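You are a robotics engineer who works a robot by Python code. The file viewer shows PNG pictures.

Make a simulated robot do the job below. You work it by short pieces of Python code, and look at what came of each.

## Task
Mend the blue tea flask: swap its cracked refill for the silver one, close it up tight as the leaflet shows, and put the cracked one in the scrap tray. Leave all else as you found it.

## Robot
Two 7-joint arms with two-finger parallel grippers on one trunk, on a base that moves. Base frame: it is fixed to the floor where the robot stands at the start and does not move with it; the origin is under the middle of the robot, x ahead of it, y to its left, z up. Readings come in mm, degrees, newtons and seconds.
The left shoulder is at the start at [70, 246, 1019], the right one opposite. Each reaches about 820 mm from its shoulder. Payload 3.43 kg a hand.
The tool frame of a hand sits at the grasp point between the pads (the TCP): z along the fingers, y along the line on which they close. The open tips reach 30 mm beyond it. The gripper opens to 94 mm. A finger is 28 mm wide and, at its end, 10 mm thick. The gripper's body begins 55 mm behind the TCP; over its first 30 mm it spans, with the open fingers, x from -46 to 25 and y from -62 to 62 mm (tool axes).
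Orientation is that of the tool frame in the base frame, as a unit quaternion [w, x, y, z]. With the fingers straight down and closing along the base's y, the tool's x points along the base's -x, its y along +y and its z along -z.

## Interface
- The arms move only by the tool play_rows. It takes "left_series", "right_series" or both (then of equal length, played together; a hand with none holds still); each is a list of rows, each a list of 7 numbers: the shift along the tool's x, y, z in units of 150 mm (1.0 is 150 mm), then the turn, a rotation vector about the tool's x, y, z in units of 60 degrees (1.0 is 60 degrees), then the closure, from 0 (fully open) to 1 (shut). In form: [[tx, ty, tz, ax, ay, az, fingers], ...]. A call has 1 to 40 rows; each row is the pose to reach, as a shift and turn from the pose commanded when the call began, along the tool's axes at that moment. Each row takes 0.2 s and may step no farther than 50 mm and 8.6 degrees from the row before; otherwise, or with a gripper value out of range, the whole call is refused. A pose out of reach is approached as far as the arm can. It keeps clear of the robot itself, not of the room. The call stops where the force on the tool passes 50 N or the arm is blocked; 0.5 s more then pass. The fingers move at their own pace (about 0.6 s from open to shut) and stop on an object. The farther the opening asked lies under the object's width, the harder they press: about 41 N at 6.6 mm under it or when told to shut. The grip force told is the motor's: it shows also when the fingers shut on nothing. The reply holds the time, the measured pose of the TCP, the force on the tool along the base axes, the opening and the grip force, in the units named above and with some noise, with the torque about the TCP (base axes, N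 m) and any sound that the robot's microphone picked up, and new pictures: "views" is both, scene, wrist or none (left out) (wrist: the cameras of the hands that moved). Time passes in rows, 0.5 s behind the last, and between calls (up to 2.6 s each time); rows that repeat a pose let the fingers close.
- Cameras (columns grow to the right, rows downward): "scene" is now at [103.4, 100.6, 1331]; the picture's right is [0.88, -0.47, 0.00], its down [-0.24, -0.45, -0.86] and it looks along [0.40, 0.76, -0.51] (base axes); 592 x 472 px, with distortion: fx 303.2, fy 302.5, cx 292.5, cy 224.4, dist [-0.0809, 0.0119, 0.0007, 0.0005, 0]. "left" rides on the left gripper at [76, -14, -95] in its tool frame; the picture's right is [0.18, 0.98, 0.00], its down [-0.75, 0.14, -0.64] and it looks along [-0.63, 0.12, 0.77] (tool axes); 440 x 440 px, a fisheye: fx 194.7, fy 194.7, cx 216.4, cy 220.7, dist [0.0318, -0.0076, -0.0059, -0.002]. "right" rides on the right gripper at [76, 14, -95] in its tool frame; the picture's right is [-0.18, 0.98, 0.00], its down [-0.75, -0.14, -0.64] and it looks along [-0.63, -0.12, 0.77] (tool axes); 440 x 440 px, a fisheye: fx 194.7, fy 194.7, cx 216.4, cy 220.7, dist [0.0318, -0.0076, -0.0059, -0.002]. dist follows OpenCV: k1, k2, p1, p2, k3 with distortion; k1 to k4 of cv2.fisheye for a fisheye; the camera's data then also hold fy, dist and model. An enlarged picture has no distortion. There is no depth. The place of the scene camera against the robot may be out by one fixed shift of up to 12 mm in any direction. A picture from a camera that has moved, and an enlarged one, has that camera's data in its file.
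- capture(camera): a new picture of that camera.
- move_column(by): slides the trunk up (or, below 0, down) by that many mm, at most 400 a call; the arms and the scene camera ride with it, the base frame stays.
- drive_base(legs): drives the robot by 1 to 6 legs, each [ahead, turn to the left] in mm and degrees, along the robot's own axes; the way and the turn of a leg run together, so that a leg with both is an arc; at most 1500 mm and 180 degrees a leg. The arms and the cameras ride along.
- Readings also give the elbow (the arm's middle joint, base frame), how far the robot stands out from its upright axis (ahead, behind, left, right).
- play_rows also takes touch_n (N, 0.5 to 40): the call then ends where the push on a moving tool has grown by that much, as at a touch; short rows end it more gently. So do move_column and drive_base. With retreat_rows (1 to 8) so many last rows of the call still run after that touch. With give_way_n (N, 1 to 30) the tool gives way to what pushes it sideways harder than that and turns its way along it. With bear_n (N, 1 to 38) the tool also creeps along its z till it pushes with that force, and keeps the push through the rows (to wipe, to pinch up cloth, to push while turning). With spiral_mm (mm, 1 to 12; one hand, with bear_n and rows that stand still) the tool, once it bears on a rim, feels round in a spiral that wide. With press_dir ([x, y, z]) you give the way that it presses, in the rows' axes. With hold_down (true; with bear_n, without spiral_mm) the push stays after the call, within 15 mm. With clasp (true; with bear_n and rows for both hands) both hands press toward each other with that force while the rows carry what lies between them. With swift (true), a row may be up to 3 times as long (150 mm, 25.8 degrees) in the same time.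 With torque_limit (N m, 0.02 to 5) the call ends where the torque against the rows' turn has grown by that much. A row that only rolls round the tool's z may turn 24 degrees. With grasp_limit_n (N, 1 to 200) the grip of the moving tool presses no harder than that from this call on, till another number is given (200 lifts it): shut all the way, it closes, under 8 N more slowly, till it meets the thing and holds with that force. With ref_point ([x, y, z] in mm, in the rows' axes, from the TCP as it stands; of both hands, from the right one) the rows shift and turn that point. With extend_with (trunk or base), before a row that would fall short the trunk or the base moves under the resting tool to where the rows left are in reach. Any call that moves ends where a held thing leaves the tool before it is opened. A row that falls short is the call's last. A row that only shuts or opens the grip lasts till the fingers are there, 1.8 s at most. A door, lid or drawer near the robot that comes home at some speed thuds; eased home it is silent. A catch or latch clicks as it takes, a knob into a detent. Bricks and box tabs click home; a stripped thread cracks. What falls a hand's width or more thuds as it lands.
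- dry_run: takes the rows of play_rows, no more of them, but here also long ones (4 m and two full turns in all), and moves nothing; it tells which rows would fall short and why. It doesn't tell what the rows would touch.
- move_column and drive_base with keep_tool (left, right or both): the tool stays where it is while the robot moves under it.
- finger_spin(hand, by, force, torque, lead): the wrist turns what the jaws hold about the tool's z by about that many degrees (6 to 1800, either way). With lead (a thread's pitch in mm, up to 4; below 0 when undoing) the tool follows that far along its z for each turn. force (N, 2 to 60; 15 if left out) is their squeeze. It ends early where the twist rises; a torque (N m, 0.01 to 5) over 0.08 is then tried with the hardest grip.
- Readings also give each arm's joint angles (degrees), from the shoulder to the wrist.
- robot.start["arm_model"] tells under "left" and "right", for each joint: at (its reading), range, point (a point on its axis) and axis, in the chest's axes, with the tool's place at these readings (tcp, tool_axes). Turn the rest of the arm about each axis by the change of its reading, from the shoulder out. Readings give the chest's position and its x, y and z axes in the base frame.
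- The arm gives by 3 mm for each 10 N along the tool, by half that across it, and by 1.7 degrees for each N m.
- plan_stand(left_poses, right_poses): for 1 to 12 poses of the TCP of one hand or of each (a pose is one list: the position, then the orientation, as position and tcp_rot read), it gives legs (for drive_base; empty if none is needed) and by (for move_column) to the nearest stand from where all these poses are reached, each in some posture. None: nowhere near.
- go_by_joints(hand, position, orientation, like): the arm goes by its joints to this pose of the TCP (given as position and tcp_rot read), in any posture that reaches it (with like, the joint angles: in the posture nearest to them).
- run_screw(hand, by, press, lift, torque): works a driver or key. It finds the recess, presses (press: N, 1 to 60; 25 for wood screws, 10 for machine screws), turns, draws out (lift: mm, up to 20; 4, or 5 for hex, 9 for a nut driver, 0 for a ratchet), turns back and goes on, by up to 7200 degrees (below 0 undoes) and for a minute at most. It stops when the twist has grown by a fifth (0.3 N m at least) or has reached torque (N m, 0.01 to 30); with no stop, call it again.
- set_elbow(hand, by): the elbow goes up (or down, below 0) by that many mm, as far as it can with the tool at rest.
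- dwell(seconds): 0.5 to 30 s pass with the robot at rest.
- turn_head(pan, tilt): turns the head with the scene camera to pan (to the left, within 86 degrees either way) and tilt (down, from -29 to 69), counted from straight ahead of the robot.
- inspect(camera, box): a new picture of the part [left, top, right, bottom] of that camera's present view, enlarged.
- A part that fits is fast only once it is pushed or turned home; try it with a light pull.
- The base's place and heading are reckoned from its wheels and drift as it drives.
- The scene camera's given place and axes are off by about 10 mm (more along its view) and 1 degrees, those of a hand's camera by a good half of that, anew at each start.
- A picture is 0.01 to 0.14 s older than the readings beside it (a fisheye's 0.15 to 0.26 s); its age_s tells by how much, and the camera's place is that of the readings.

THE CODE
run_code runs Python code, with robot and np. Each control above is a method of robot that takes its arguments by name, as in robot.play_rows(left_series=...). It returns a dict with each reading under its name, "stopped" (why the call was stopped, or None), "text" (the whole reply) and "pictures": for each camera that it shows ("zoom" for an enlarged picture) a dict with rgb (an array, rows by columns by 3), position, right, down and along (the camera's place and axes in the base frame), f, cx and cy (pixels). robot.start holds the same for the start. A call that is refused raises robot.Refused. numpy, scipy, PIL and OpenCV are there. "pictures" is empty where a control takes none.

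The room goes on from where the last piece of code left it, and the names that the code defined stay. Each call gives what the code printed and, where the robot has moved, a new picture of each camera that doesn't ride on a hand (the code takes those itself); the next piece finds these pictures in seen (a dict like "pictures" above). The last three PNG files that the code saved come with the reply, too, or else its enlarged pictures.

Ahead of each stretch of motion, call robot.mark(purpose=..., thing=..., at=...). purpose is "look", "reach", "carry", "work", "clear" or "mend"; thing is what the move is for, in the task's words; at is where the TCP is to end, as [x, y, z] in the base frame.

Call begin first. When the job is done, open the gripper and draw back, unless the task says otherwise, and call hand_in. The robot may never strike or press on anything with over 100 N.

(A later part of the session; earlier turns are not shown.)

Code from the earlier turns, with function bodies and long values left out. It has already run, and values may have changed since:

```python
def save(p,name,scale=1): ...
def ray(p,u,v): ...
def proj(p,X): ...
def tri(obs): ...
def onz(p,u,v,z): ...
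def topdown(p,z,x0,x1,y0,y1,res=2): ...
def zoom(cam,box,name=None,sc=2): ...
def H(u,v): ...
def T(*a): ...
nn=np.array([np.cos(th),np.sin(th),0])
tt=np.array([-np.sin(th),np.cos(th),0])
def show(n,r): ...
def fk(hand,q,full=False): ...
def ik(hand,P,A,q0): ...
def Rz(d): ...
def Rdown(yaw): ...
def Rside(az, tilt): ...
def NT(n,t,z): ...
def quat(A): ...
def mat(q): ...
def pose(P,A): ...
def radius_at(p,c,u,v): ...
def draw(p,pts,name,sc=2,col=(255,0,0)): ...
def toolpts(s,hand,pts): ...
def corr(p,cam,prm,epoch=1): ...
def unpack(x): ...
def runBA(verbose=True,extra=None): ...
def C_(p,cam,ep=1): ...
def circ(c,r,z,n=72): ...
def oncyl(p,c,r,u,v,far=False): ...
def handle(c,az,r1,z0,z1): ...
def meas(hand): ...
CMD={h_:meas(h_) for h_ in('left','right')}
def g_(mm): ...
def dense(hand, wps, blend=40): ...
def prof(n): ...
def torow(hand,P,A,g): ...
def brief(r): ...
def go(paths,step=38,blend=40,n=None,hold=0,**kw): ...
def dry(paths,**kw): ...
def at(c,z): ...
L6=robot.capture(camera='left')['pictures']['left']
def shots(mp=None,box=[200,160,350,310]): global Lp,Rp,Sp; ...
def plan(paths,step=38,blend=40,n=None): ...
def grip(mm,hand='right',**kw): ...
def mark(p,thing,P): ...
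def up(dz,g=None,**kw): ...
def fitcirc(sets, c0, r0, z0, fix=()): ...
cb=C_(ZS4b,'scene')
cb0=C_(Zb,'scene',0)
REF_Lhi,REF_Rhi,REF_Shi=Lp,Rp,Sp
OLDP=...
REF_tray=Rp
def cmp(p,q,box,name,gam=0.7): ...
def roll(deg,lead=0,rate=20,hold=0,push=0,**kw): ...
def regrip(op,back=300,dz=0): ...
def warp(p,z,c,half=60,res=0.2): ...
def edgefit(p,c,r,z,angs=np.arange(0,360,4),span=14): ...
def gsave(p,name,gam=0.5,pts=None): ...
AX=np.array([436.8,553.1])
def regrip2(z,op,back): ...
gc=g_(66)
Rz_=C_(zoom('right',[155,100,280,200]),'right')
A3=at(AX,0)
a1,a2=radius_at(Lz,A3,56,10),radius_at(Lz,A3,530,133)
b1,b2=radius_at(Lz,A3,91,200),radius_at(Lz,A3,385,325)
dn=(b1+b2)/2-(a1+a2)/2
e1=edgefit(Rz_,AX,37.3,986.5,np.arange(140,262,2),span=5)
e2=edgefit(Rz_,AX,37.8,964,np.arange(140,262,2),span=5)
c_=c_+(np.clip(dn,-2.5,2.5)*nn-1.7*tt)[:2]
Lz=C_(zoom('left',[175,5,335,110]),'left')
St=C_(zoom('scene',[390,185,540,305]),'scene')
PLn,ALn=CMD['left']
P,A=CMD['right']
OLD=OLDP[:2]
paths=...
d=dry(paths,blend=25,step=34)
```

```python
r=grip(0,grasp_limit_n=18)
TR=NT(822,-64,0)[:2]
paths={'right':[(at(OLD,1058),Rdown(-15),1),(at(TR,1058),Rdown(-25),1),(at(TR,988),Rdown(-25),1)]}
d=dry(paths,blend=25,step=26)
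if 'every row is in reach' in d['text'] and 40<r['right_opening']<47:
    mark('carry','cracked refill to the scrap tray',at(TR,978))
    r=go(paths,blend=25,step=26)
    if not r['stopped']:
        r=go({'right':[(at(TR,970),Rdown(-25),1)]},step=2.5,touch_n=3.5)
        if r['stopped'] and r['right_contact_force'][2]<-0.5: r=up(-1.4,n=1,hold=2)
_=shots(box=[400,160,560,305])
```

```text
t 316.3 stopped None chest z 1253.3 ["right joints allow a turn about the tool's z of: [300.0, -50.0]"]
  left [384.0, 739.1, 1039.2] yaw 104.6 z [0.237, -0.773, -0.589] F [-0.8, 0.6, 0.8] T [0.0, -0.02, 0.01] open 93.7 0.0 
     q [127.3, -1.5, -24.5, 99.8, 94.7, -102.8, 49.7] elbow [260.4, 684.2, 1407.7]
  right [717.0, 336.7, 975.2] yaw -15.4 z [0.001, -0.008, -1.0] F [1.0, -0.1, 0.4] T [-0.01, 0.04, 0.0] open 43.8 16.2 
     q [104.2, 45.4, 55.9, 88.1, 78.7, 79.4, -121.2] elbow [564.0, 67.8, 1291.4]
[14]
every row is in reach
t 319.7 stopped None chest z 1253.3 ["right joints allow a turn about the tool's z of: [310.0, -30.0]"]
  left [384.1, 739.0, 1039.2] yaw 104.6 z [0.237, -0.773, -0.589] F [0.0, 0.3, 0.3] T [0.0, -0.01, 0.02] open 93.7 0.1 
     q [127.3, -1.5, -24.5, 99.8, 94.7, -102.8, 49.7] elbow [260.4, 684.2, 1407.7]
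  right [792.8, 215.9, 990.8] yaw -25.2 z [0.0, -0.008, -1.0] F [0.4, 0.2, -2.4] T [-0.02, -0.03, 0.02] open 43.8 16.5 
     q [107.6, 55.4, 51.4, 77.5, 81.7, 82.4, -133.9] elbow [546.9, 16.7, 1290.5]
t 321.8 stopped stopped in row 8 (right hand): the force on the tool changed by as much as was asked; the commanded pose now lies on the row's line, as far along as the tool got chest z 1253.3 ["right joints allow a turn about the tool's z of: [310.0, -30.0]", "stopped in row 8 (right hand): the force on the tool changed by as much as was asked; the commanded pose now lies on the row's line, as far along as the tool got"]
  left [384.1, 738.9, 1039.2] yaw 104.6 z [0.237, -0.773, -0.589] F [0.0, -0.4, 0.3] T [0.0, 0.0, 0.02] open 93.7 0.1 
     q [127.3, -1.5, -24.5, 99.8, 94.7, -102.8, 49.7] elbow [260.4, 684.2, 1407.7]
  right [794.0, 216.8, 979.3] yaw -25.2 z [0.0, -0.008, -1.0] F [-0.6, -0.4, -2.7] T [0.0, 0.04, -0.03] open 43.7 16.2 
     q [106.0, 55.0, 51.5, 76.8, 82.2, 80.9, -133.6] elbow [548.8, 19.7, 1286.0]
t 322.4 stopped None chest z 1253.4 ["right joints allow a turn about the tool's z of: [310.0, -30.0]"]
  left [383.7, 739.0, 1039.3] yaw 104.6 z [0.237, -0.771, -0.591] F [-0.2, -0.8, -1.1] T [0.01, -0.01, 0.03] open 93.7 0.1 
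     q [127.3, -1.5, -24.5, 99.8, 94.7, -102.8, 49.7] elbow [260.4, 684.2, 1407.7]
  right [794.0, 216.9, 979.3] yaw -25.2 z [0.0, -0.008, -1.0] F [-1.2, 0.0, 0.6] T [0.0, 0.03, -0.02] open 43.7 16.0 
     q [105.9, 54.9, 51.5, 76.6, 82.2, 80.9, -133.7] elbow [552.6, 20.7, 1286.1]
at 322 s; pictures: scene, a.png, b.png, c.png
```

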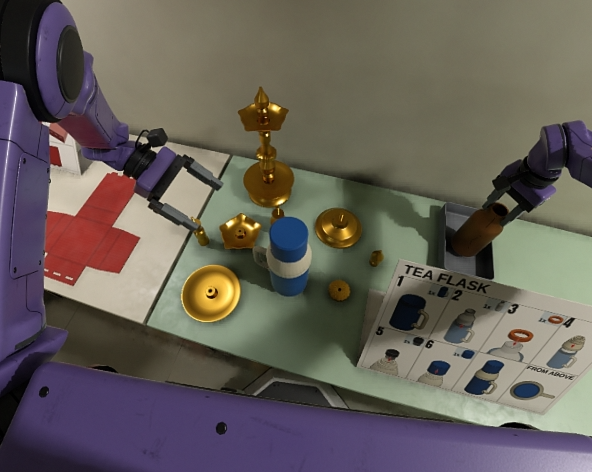

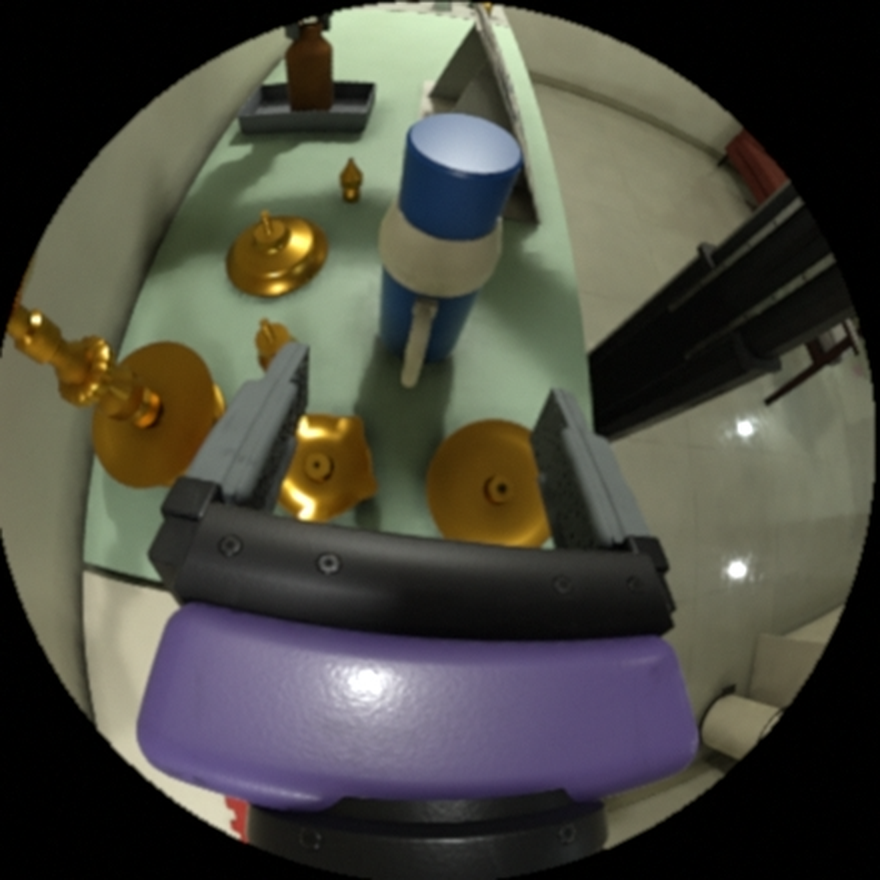

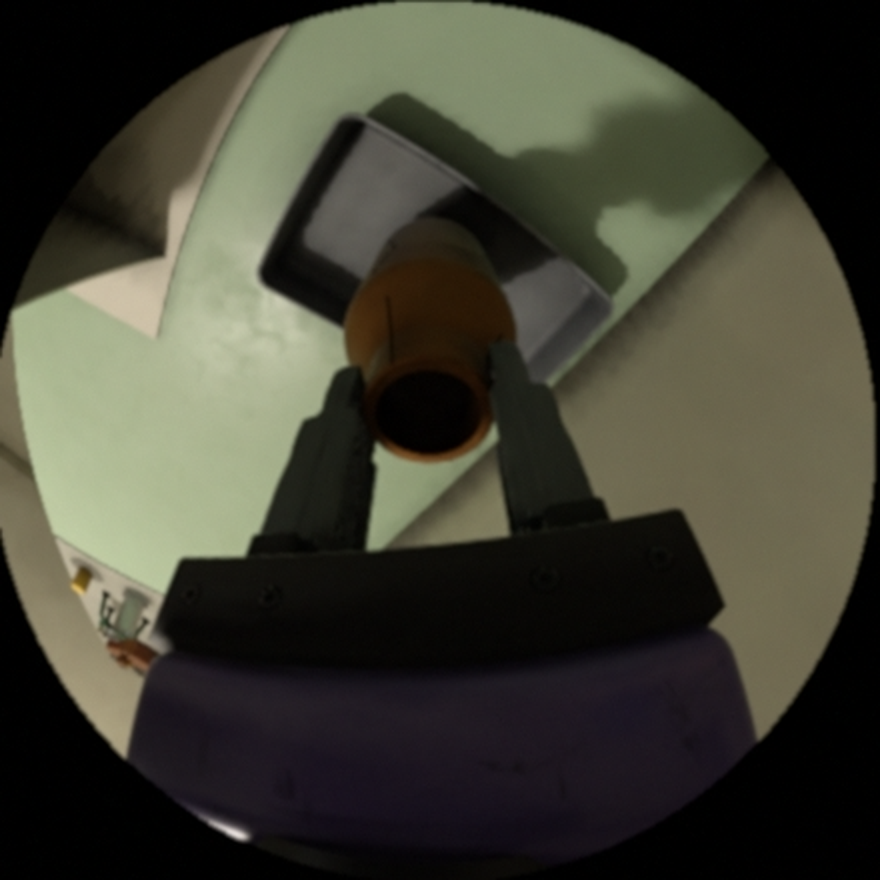

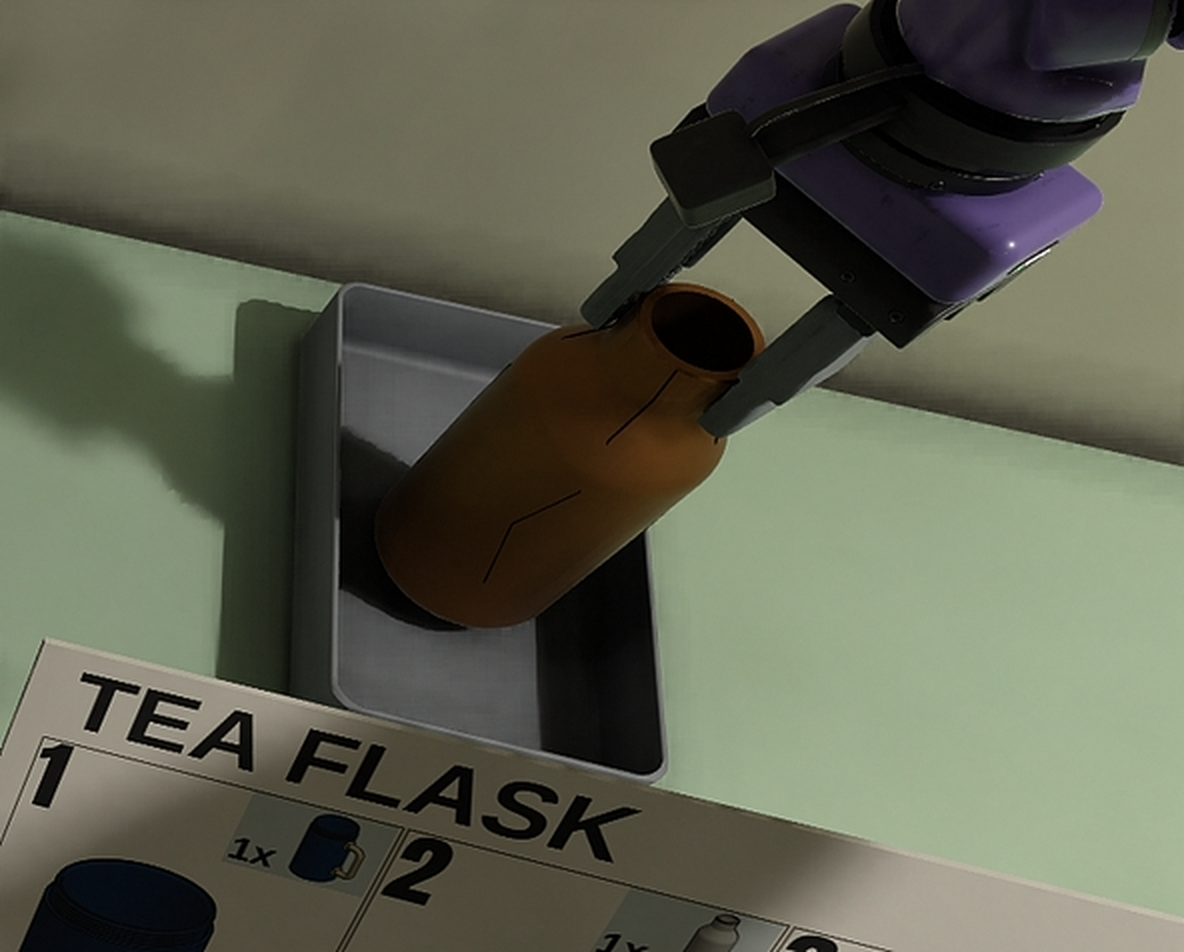

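```python
P=CMD['right'][0]
print(P)
mark('clear','cracked refill',NT(720,-60,1170))
r=grip(70)
print(r['text'] if isinstance(r,dict) else r)
P=CMD['right'][0]
r=go({'right':[(at(P,1070),Rdown(-25),g_(85)),(NT(720,-60,1170),Rdown(-25),0)]},blend=30)
print(r['text'] if isinstance(r,dict) else r)
_=shots(box=[175,150,560,350])
```

```text
[794.  216.8 977.9]
t 323.0 stopped None chest z 1253.3 ["right joints allow a turn about the tool's z of: [310.0, -30.0]"]
  left [383.9, 739.0, 1039.2] yaw 104.6 z [0.237, -0.773, -0.589] F [0.2, 0.1, -0.9] T [0.02, -0.01, -0.02] open 93.7 0.1 
     q [127.3, -1.5, -24.5, 99.8, 94.7, -102.8, 49.7] elbow [260.4, 684.2, 1407.7]
  right [793.5, 216.7, 978.6] yaw -25.2 z [0.0, -0.008, -1.0] F [-1.0, 0.1, 0.1] T [0.02, 0.02, 0.01] open 69.7 0.0 
     q [105.8, 54.8, 51.6, 76.5, 82.3, 80.8, -133.7] elbow [548.3, 19.8, 1286.1]
t: 323.0
left_position: [383.9, 739.0, 1039.2]
left_tcp_rot: [0.265, 0.71, -0.539, 0.368]
left_contact_force: [0.2, 0.1, -0.9]
left_mean force: [0.23, -0.07, -0.23]
left_ft_torque: [0.02, -0.01, -0.02]
left_opening: 93.7
left_grasp_force: 0.1
left_joint angles: [127.3, -1.5, -24.5, 99.8, 94.7, -102.8, 49.7]
left_elbow: [260.4, 684.2, 1407.7]
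right_position: [793.5, 216.7, 978.6]
right_tcp_rot: [0.001, 0.218, 0.976, -0.004]
right_contact_force: [-1.0, 0.1, 0.1]
right_mean force: [-0.22, 0.14, 0.16]
right_ft_torque: [0.02, 0.02, 0.01]
right_opening: 69.7
right_grasp_force: 0.0
right_joint angles: [105.8, 54.8, 51.6, 76.5, 82.3, 80.8, -133.7]
right_elbow: [548.3, 19.8, 1286.1]
right joints allow a turn about the tool's z of: [310.0, -30.0]
trunk travel left (down, up): [-834.0, 6.0]
robot x, y, heading: [104.9, 312.5, 28.6]
stands out: [616.0, 272.0, 442.0, 544.0]
chest position: [102.8, 312.3, 1253.3]
chest axes: [[0.8785, 0.4778, -0.0003], [-0.4778, 0.8785, 0.0001], [0.0003, 0.0, 1.0]]
head pan, tilt: [7.9, 57.9]
t 325.4 stopped None chest z 1253.3 ["right joints allow a turn about the tool's z of: [310.0, -30.0]"]
  left [383.8, 739.0, 1039.3] yaw 104.6 z [0.237, -0.773, -0.589] F [0.1, -0.3, -0.2] T [-0.01, 0.02, -0.01] open 93.7 0.3 
     q [127.3, -1.5, -24.5, 99.8, 94.7, -102.8, 49.7] elbow [260.4, 684.2, 1407.7]
  right [696.3, 186.8, 1169.1] yaw -25.2 z [0.006, 0.007, -1.0] F [0.2, -0.4, 0.4] T [0.0, 0.01, 0.01] open 93.6 0.0 
     q [144.1, 72.8, 45.3, 104.4, 67.5, 114.7, -138.0] elbow [478.6, -72.0, 1329.1]
t: 325.4
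left_position: [383.8, 739.0, 1039.3]
left_tcp_rot: [0.265, 0.71, -0.539, 0.368]
left_contact_force: [0.1, -0.3, -0.2]
left_ft_torque: [-0.01, 0.02, -0.01]
left_opening: 93.7
left_grasp_force: 0.3
left_joint angles: [127.3, -1.5, -24.5, 99.8, 94.7, -102.8, 49.7]
left_elbow: [260.4, 684.2, 1407.7]
right_position: [696.3, 186.8, 1169.1]
right_tcp_rot: [0.002, 0.218, 0.976, 0.004]
right_contact_force: [0.2, -0.4, 0.4]
right_ft_torque: [0.0, 0.01, 0.01]
right_opening: 93.6
right_grasp_force: 0.0
right_joint angles: [144.1, 72.8, 45.3, 104.4, 67.5, 114.7, -138.0]
right_elbow: [478.6, -72.0, 1329.1]
right joints allow a turn about the tool's z of: [310.0, -30.0]
trunk travel left (down, up): [-834.0, 6.0]
robot x, y, heading: [104.9, 312.5, 28.6]
stands out: [536.0, 272.0, 442.0, 588.0]
chest position: [102.8, 312.3, 1253.3]
chest axes: [[0.8785, 0.4778, -0.0002], [-0.4778, 0.8785, 0.0001], [0.0002, 0.0, 1.0]]
head pan, tilt: [7.9, 57.9]
at 325 s; pictures: scene, a.png, b.png, c.png
```

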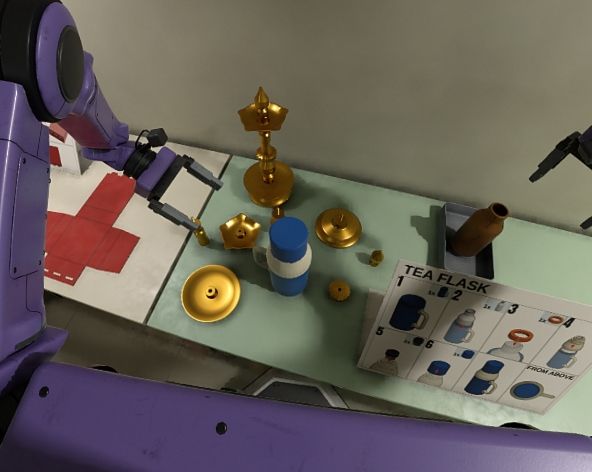

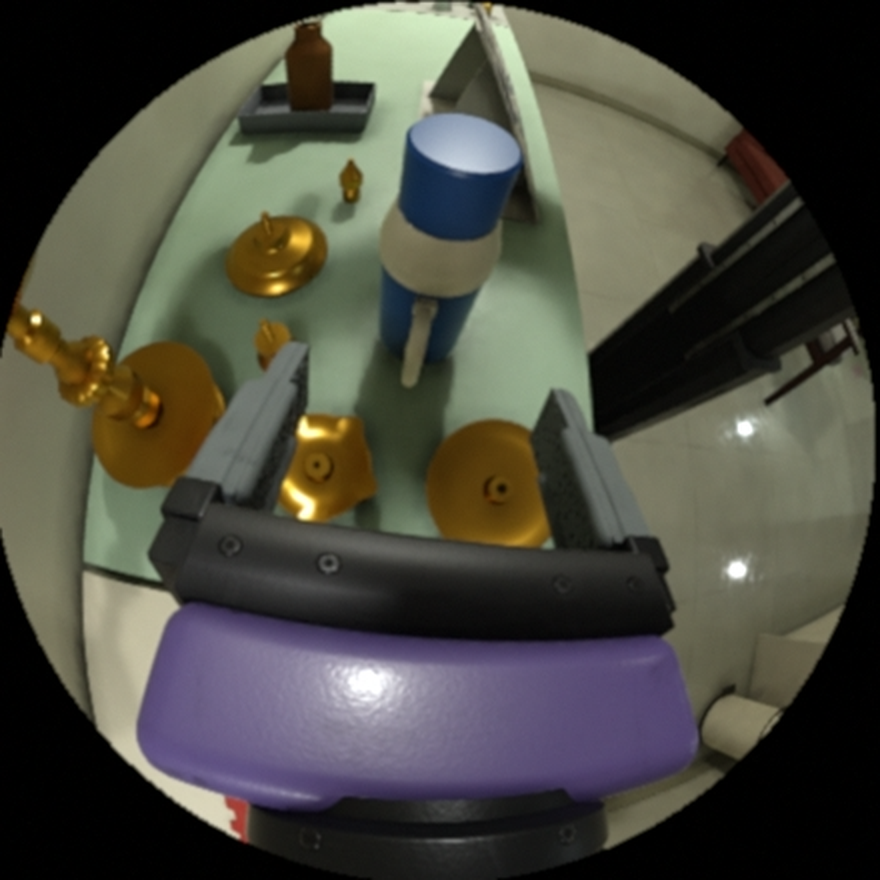

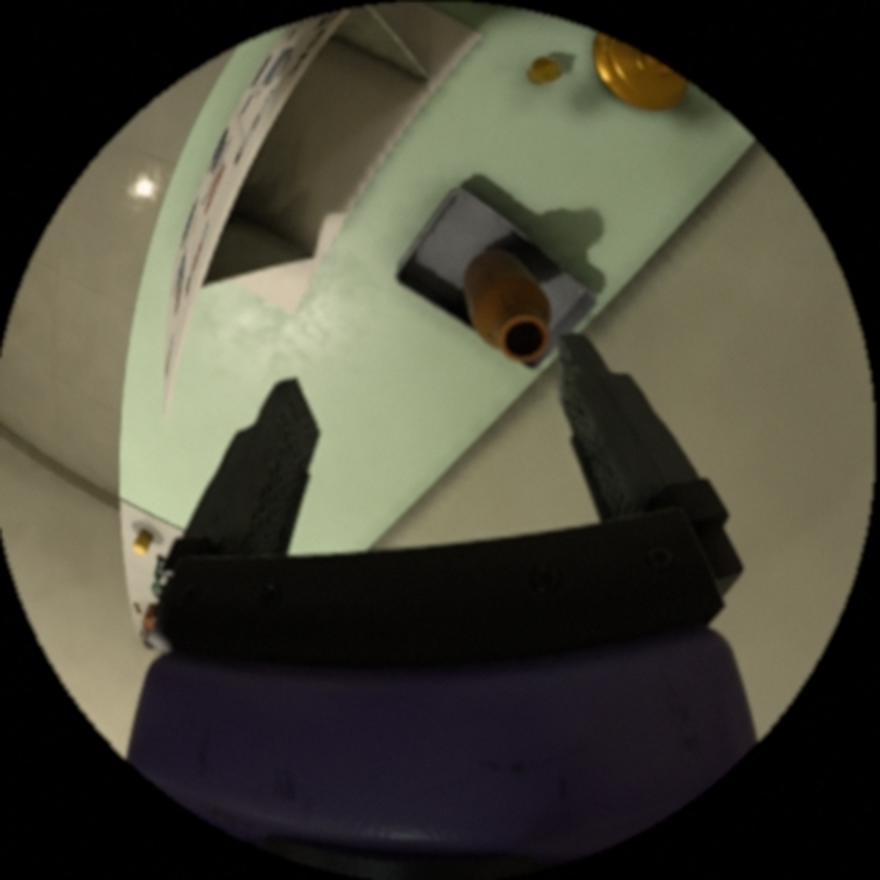

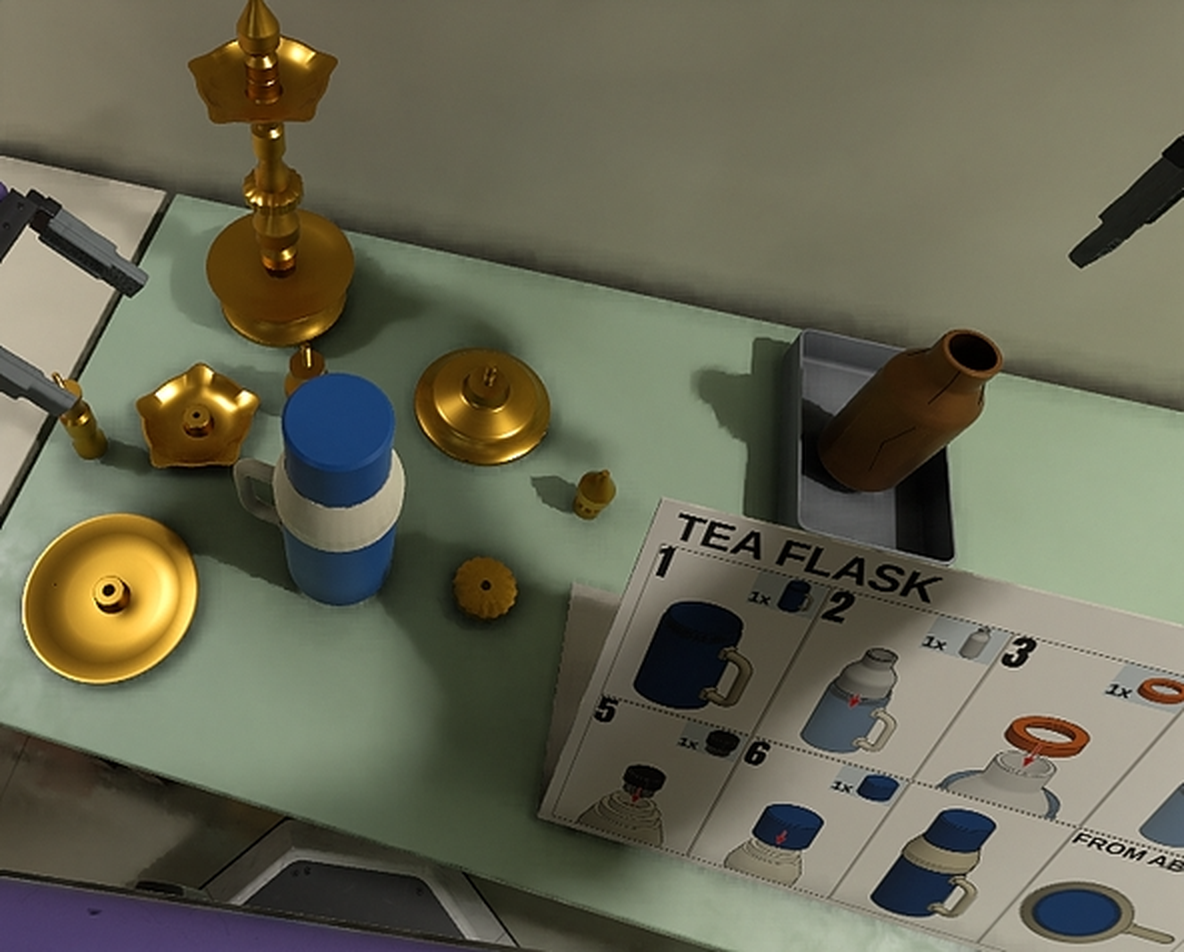

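Request:
hand_in()

```text
Handed in.
```

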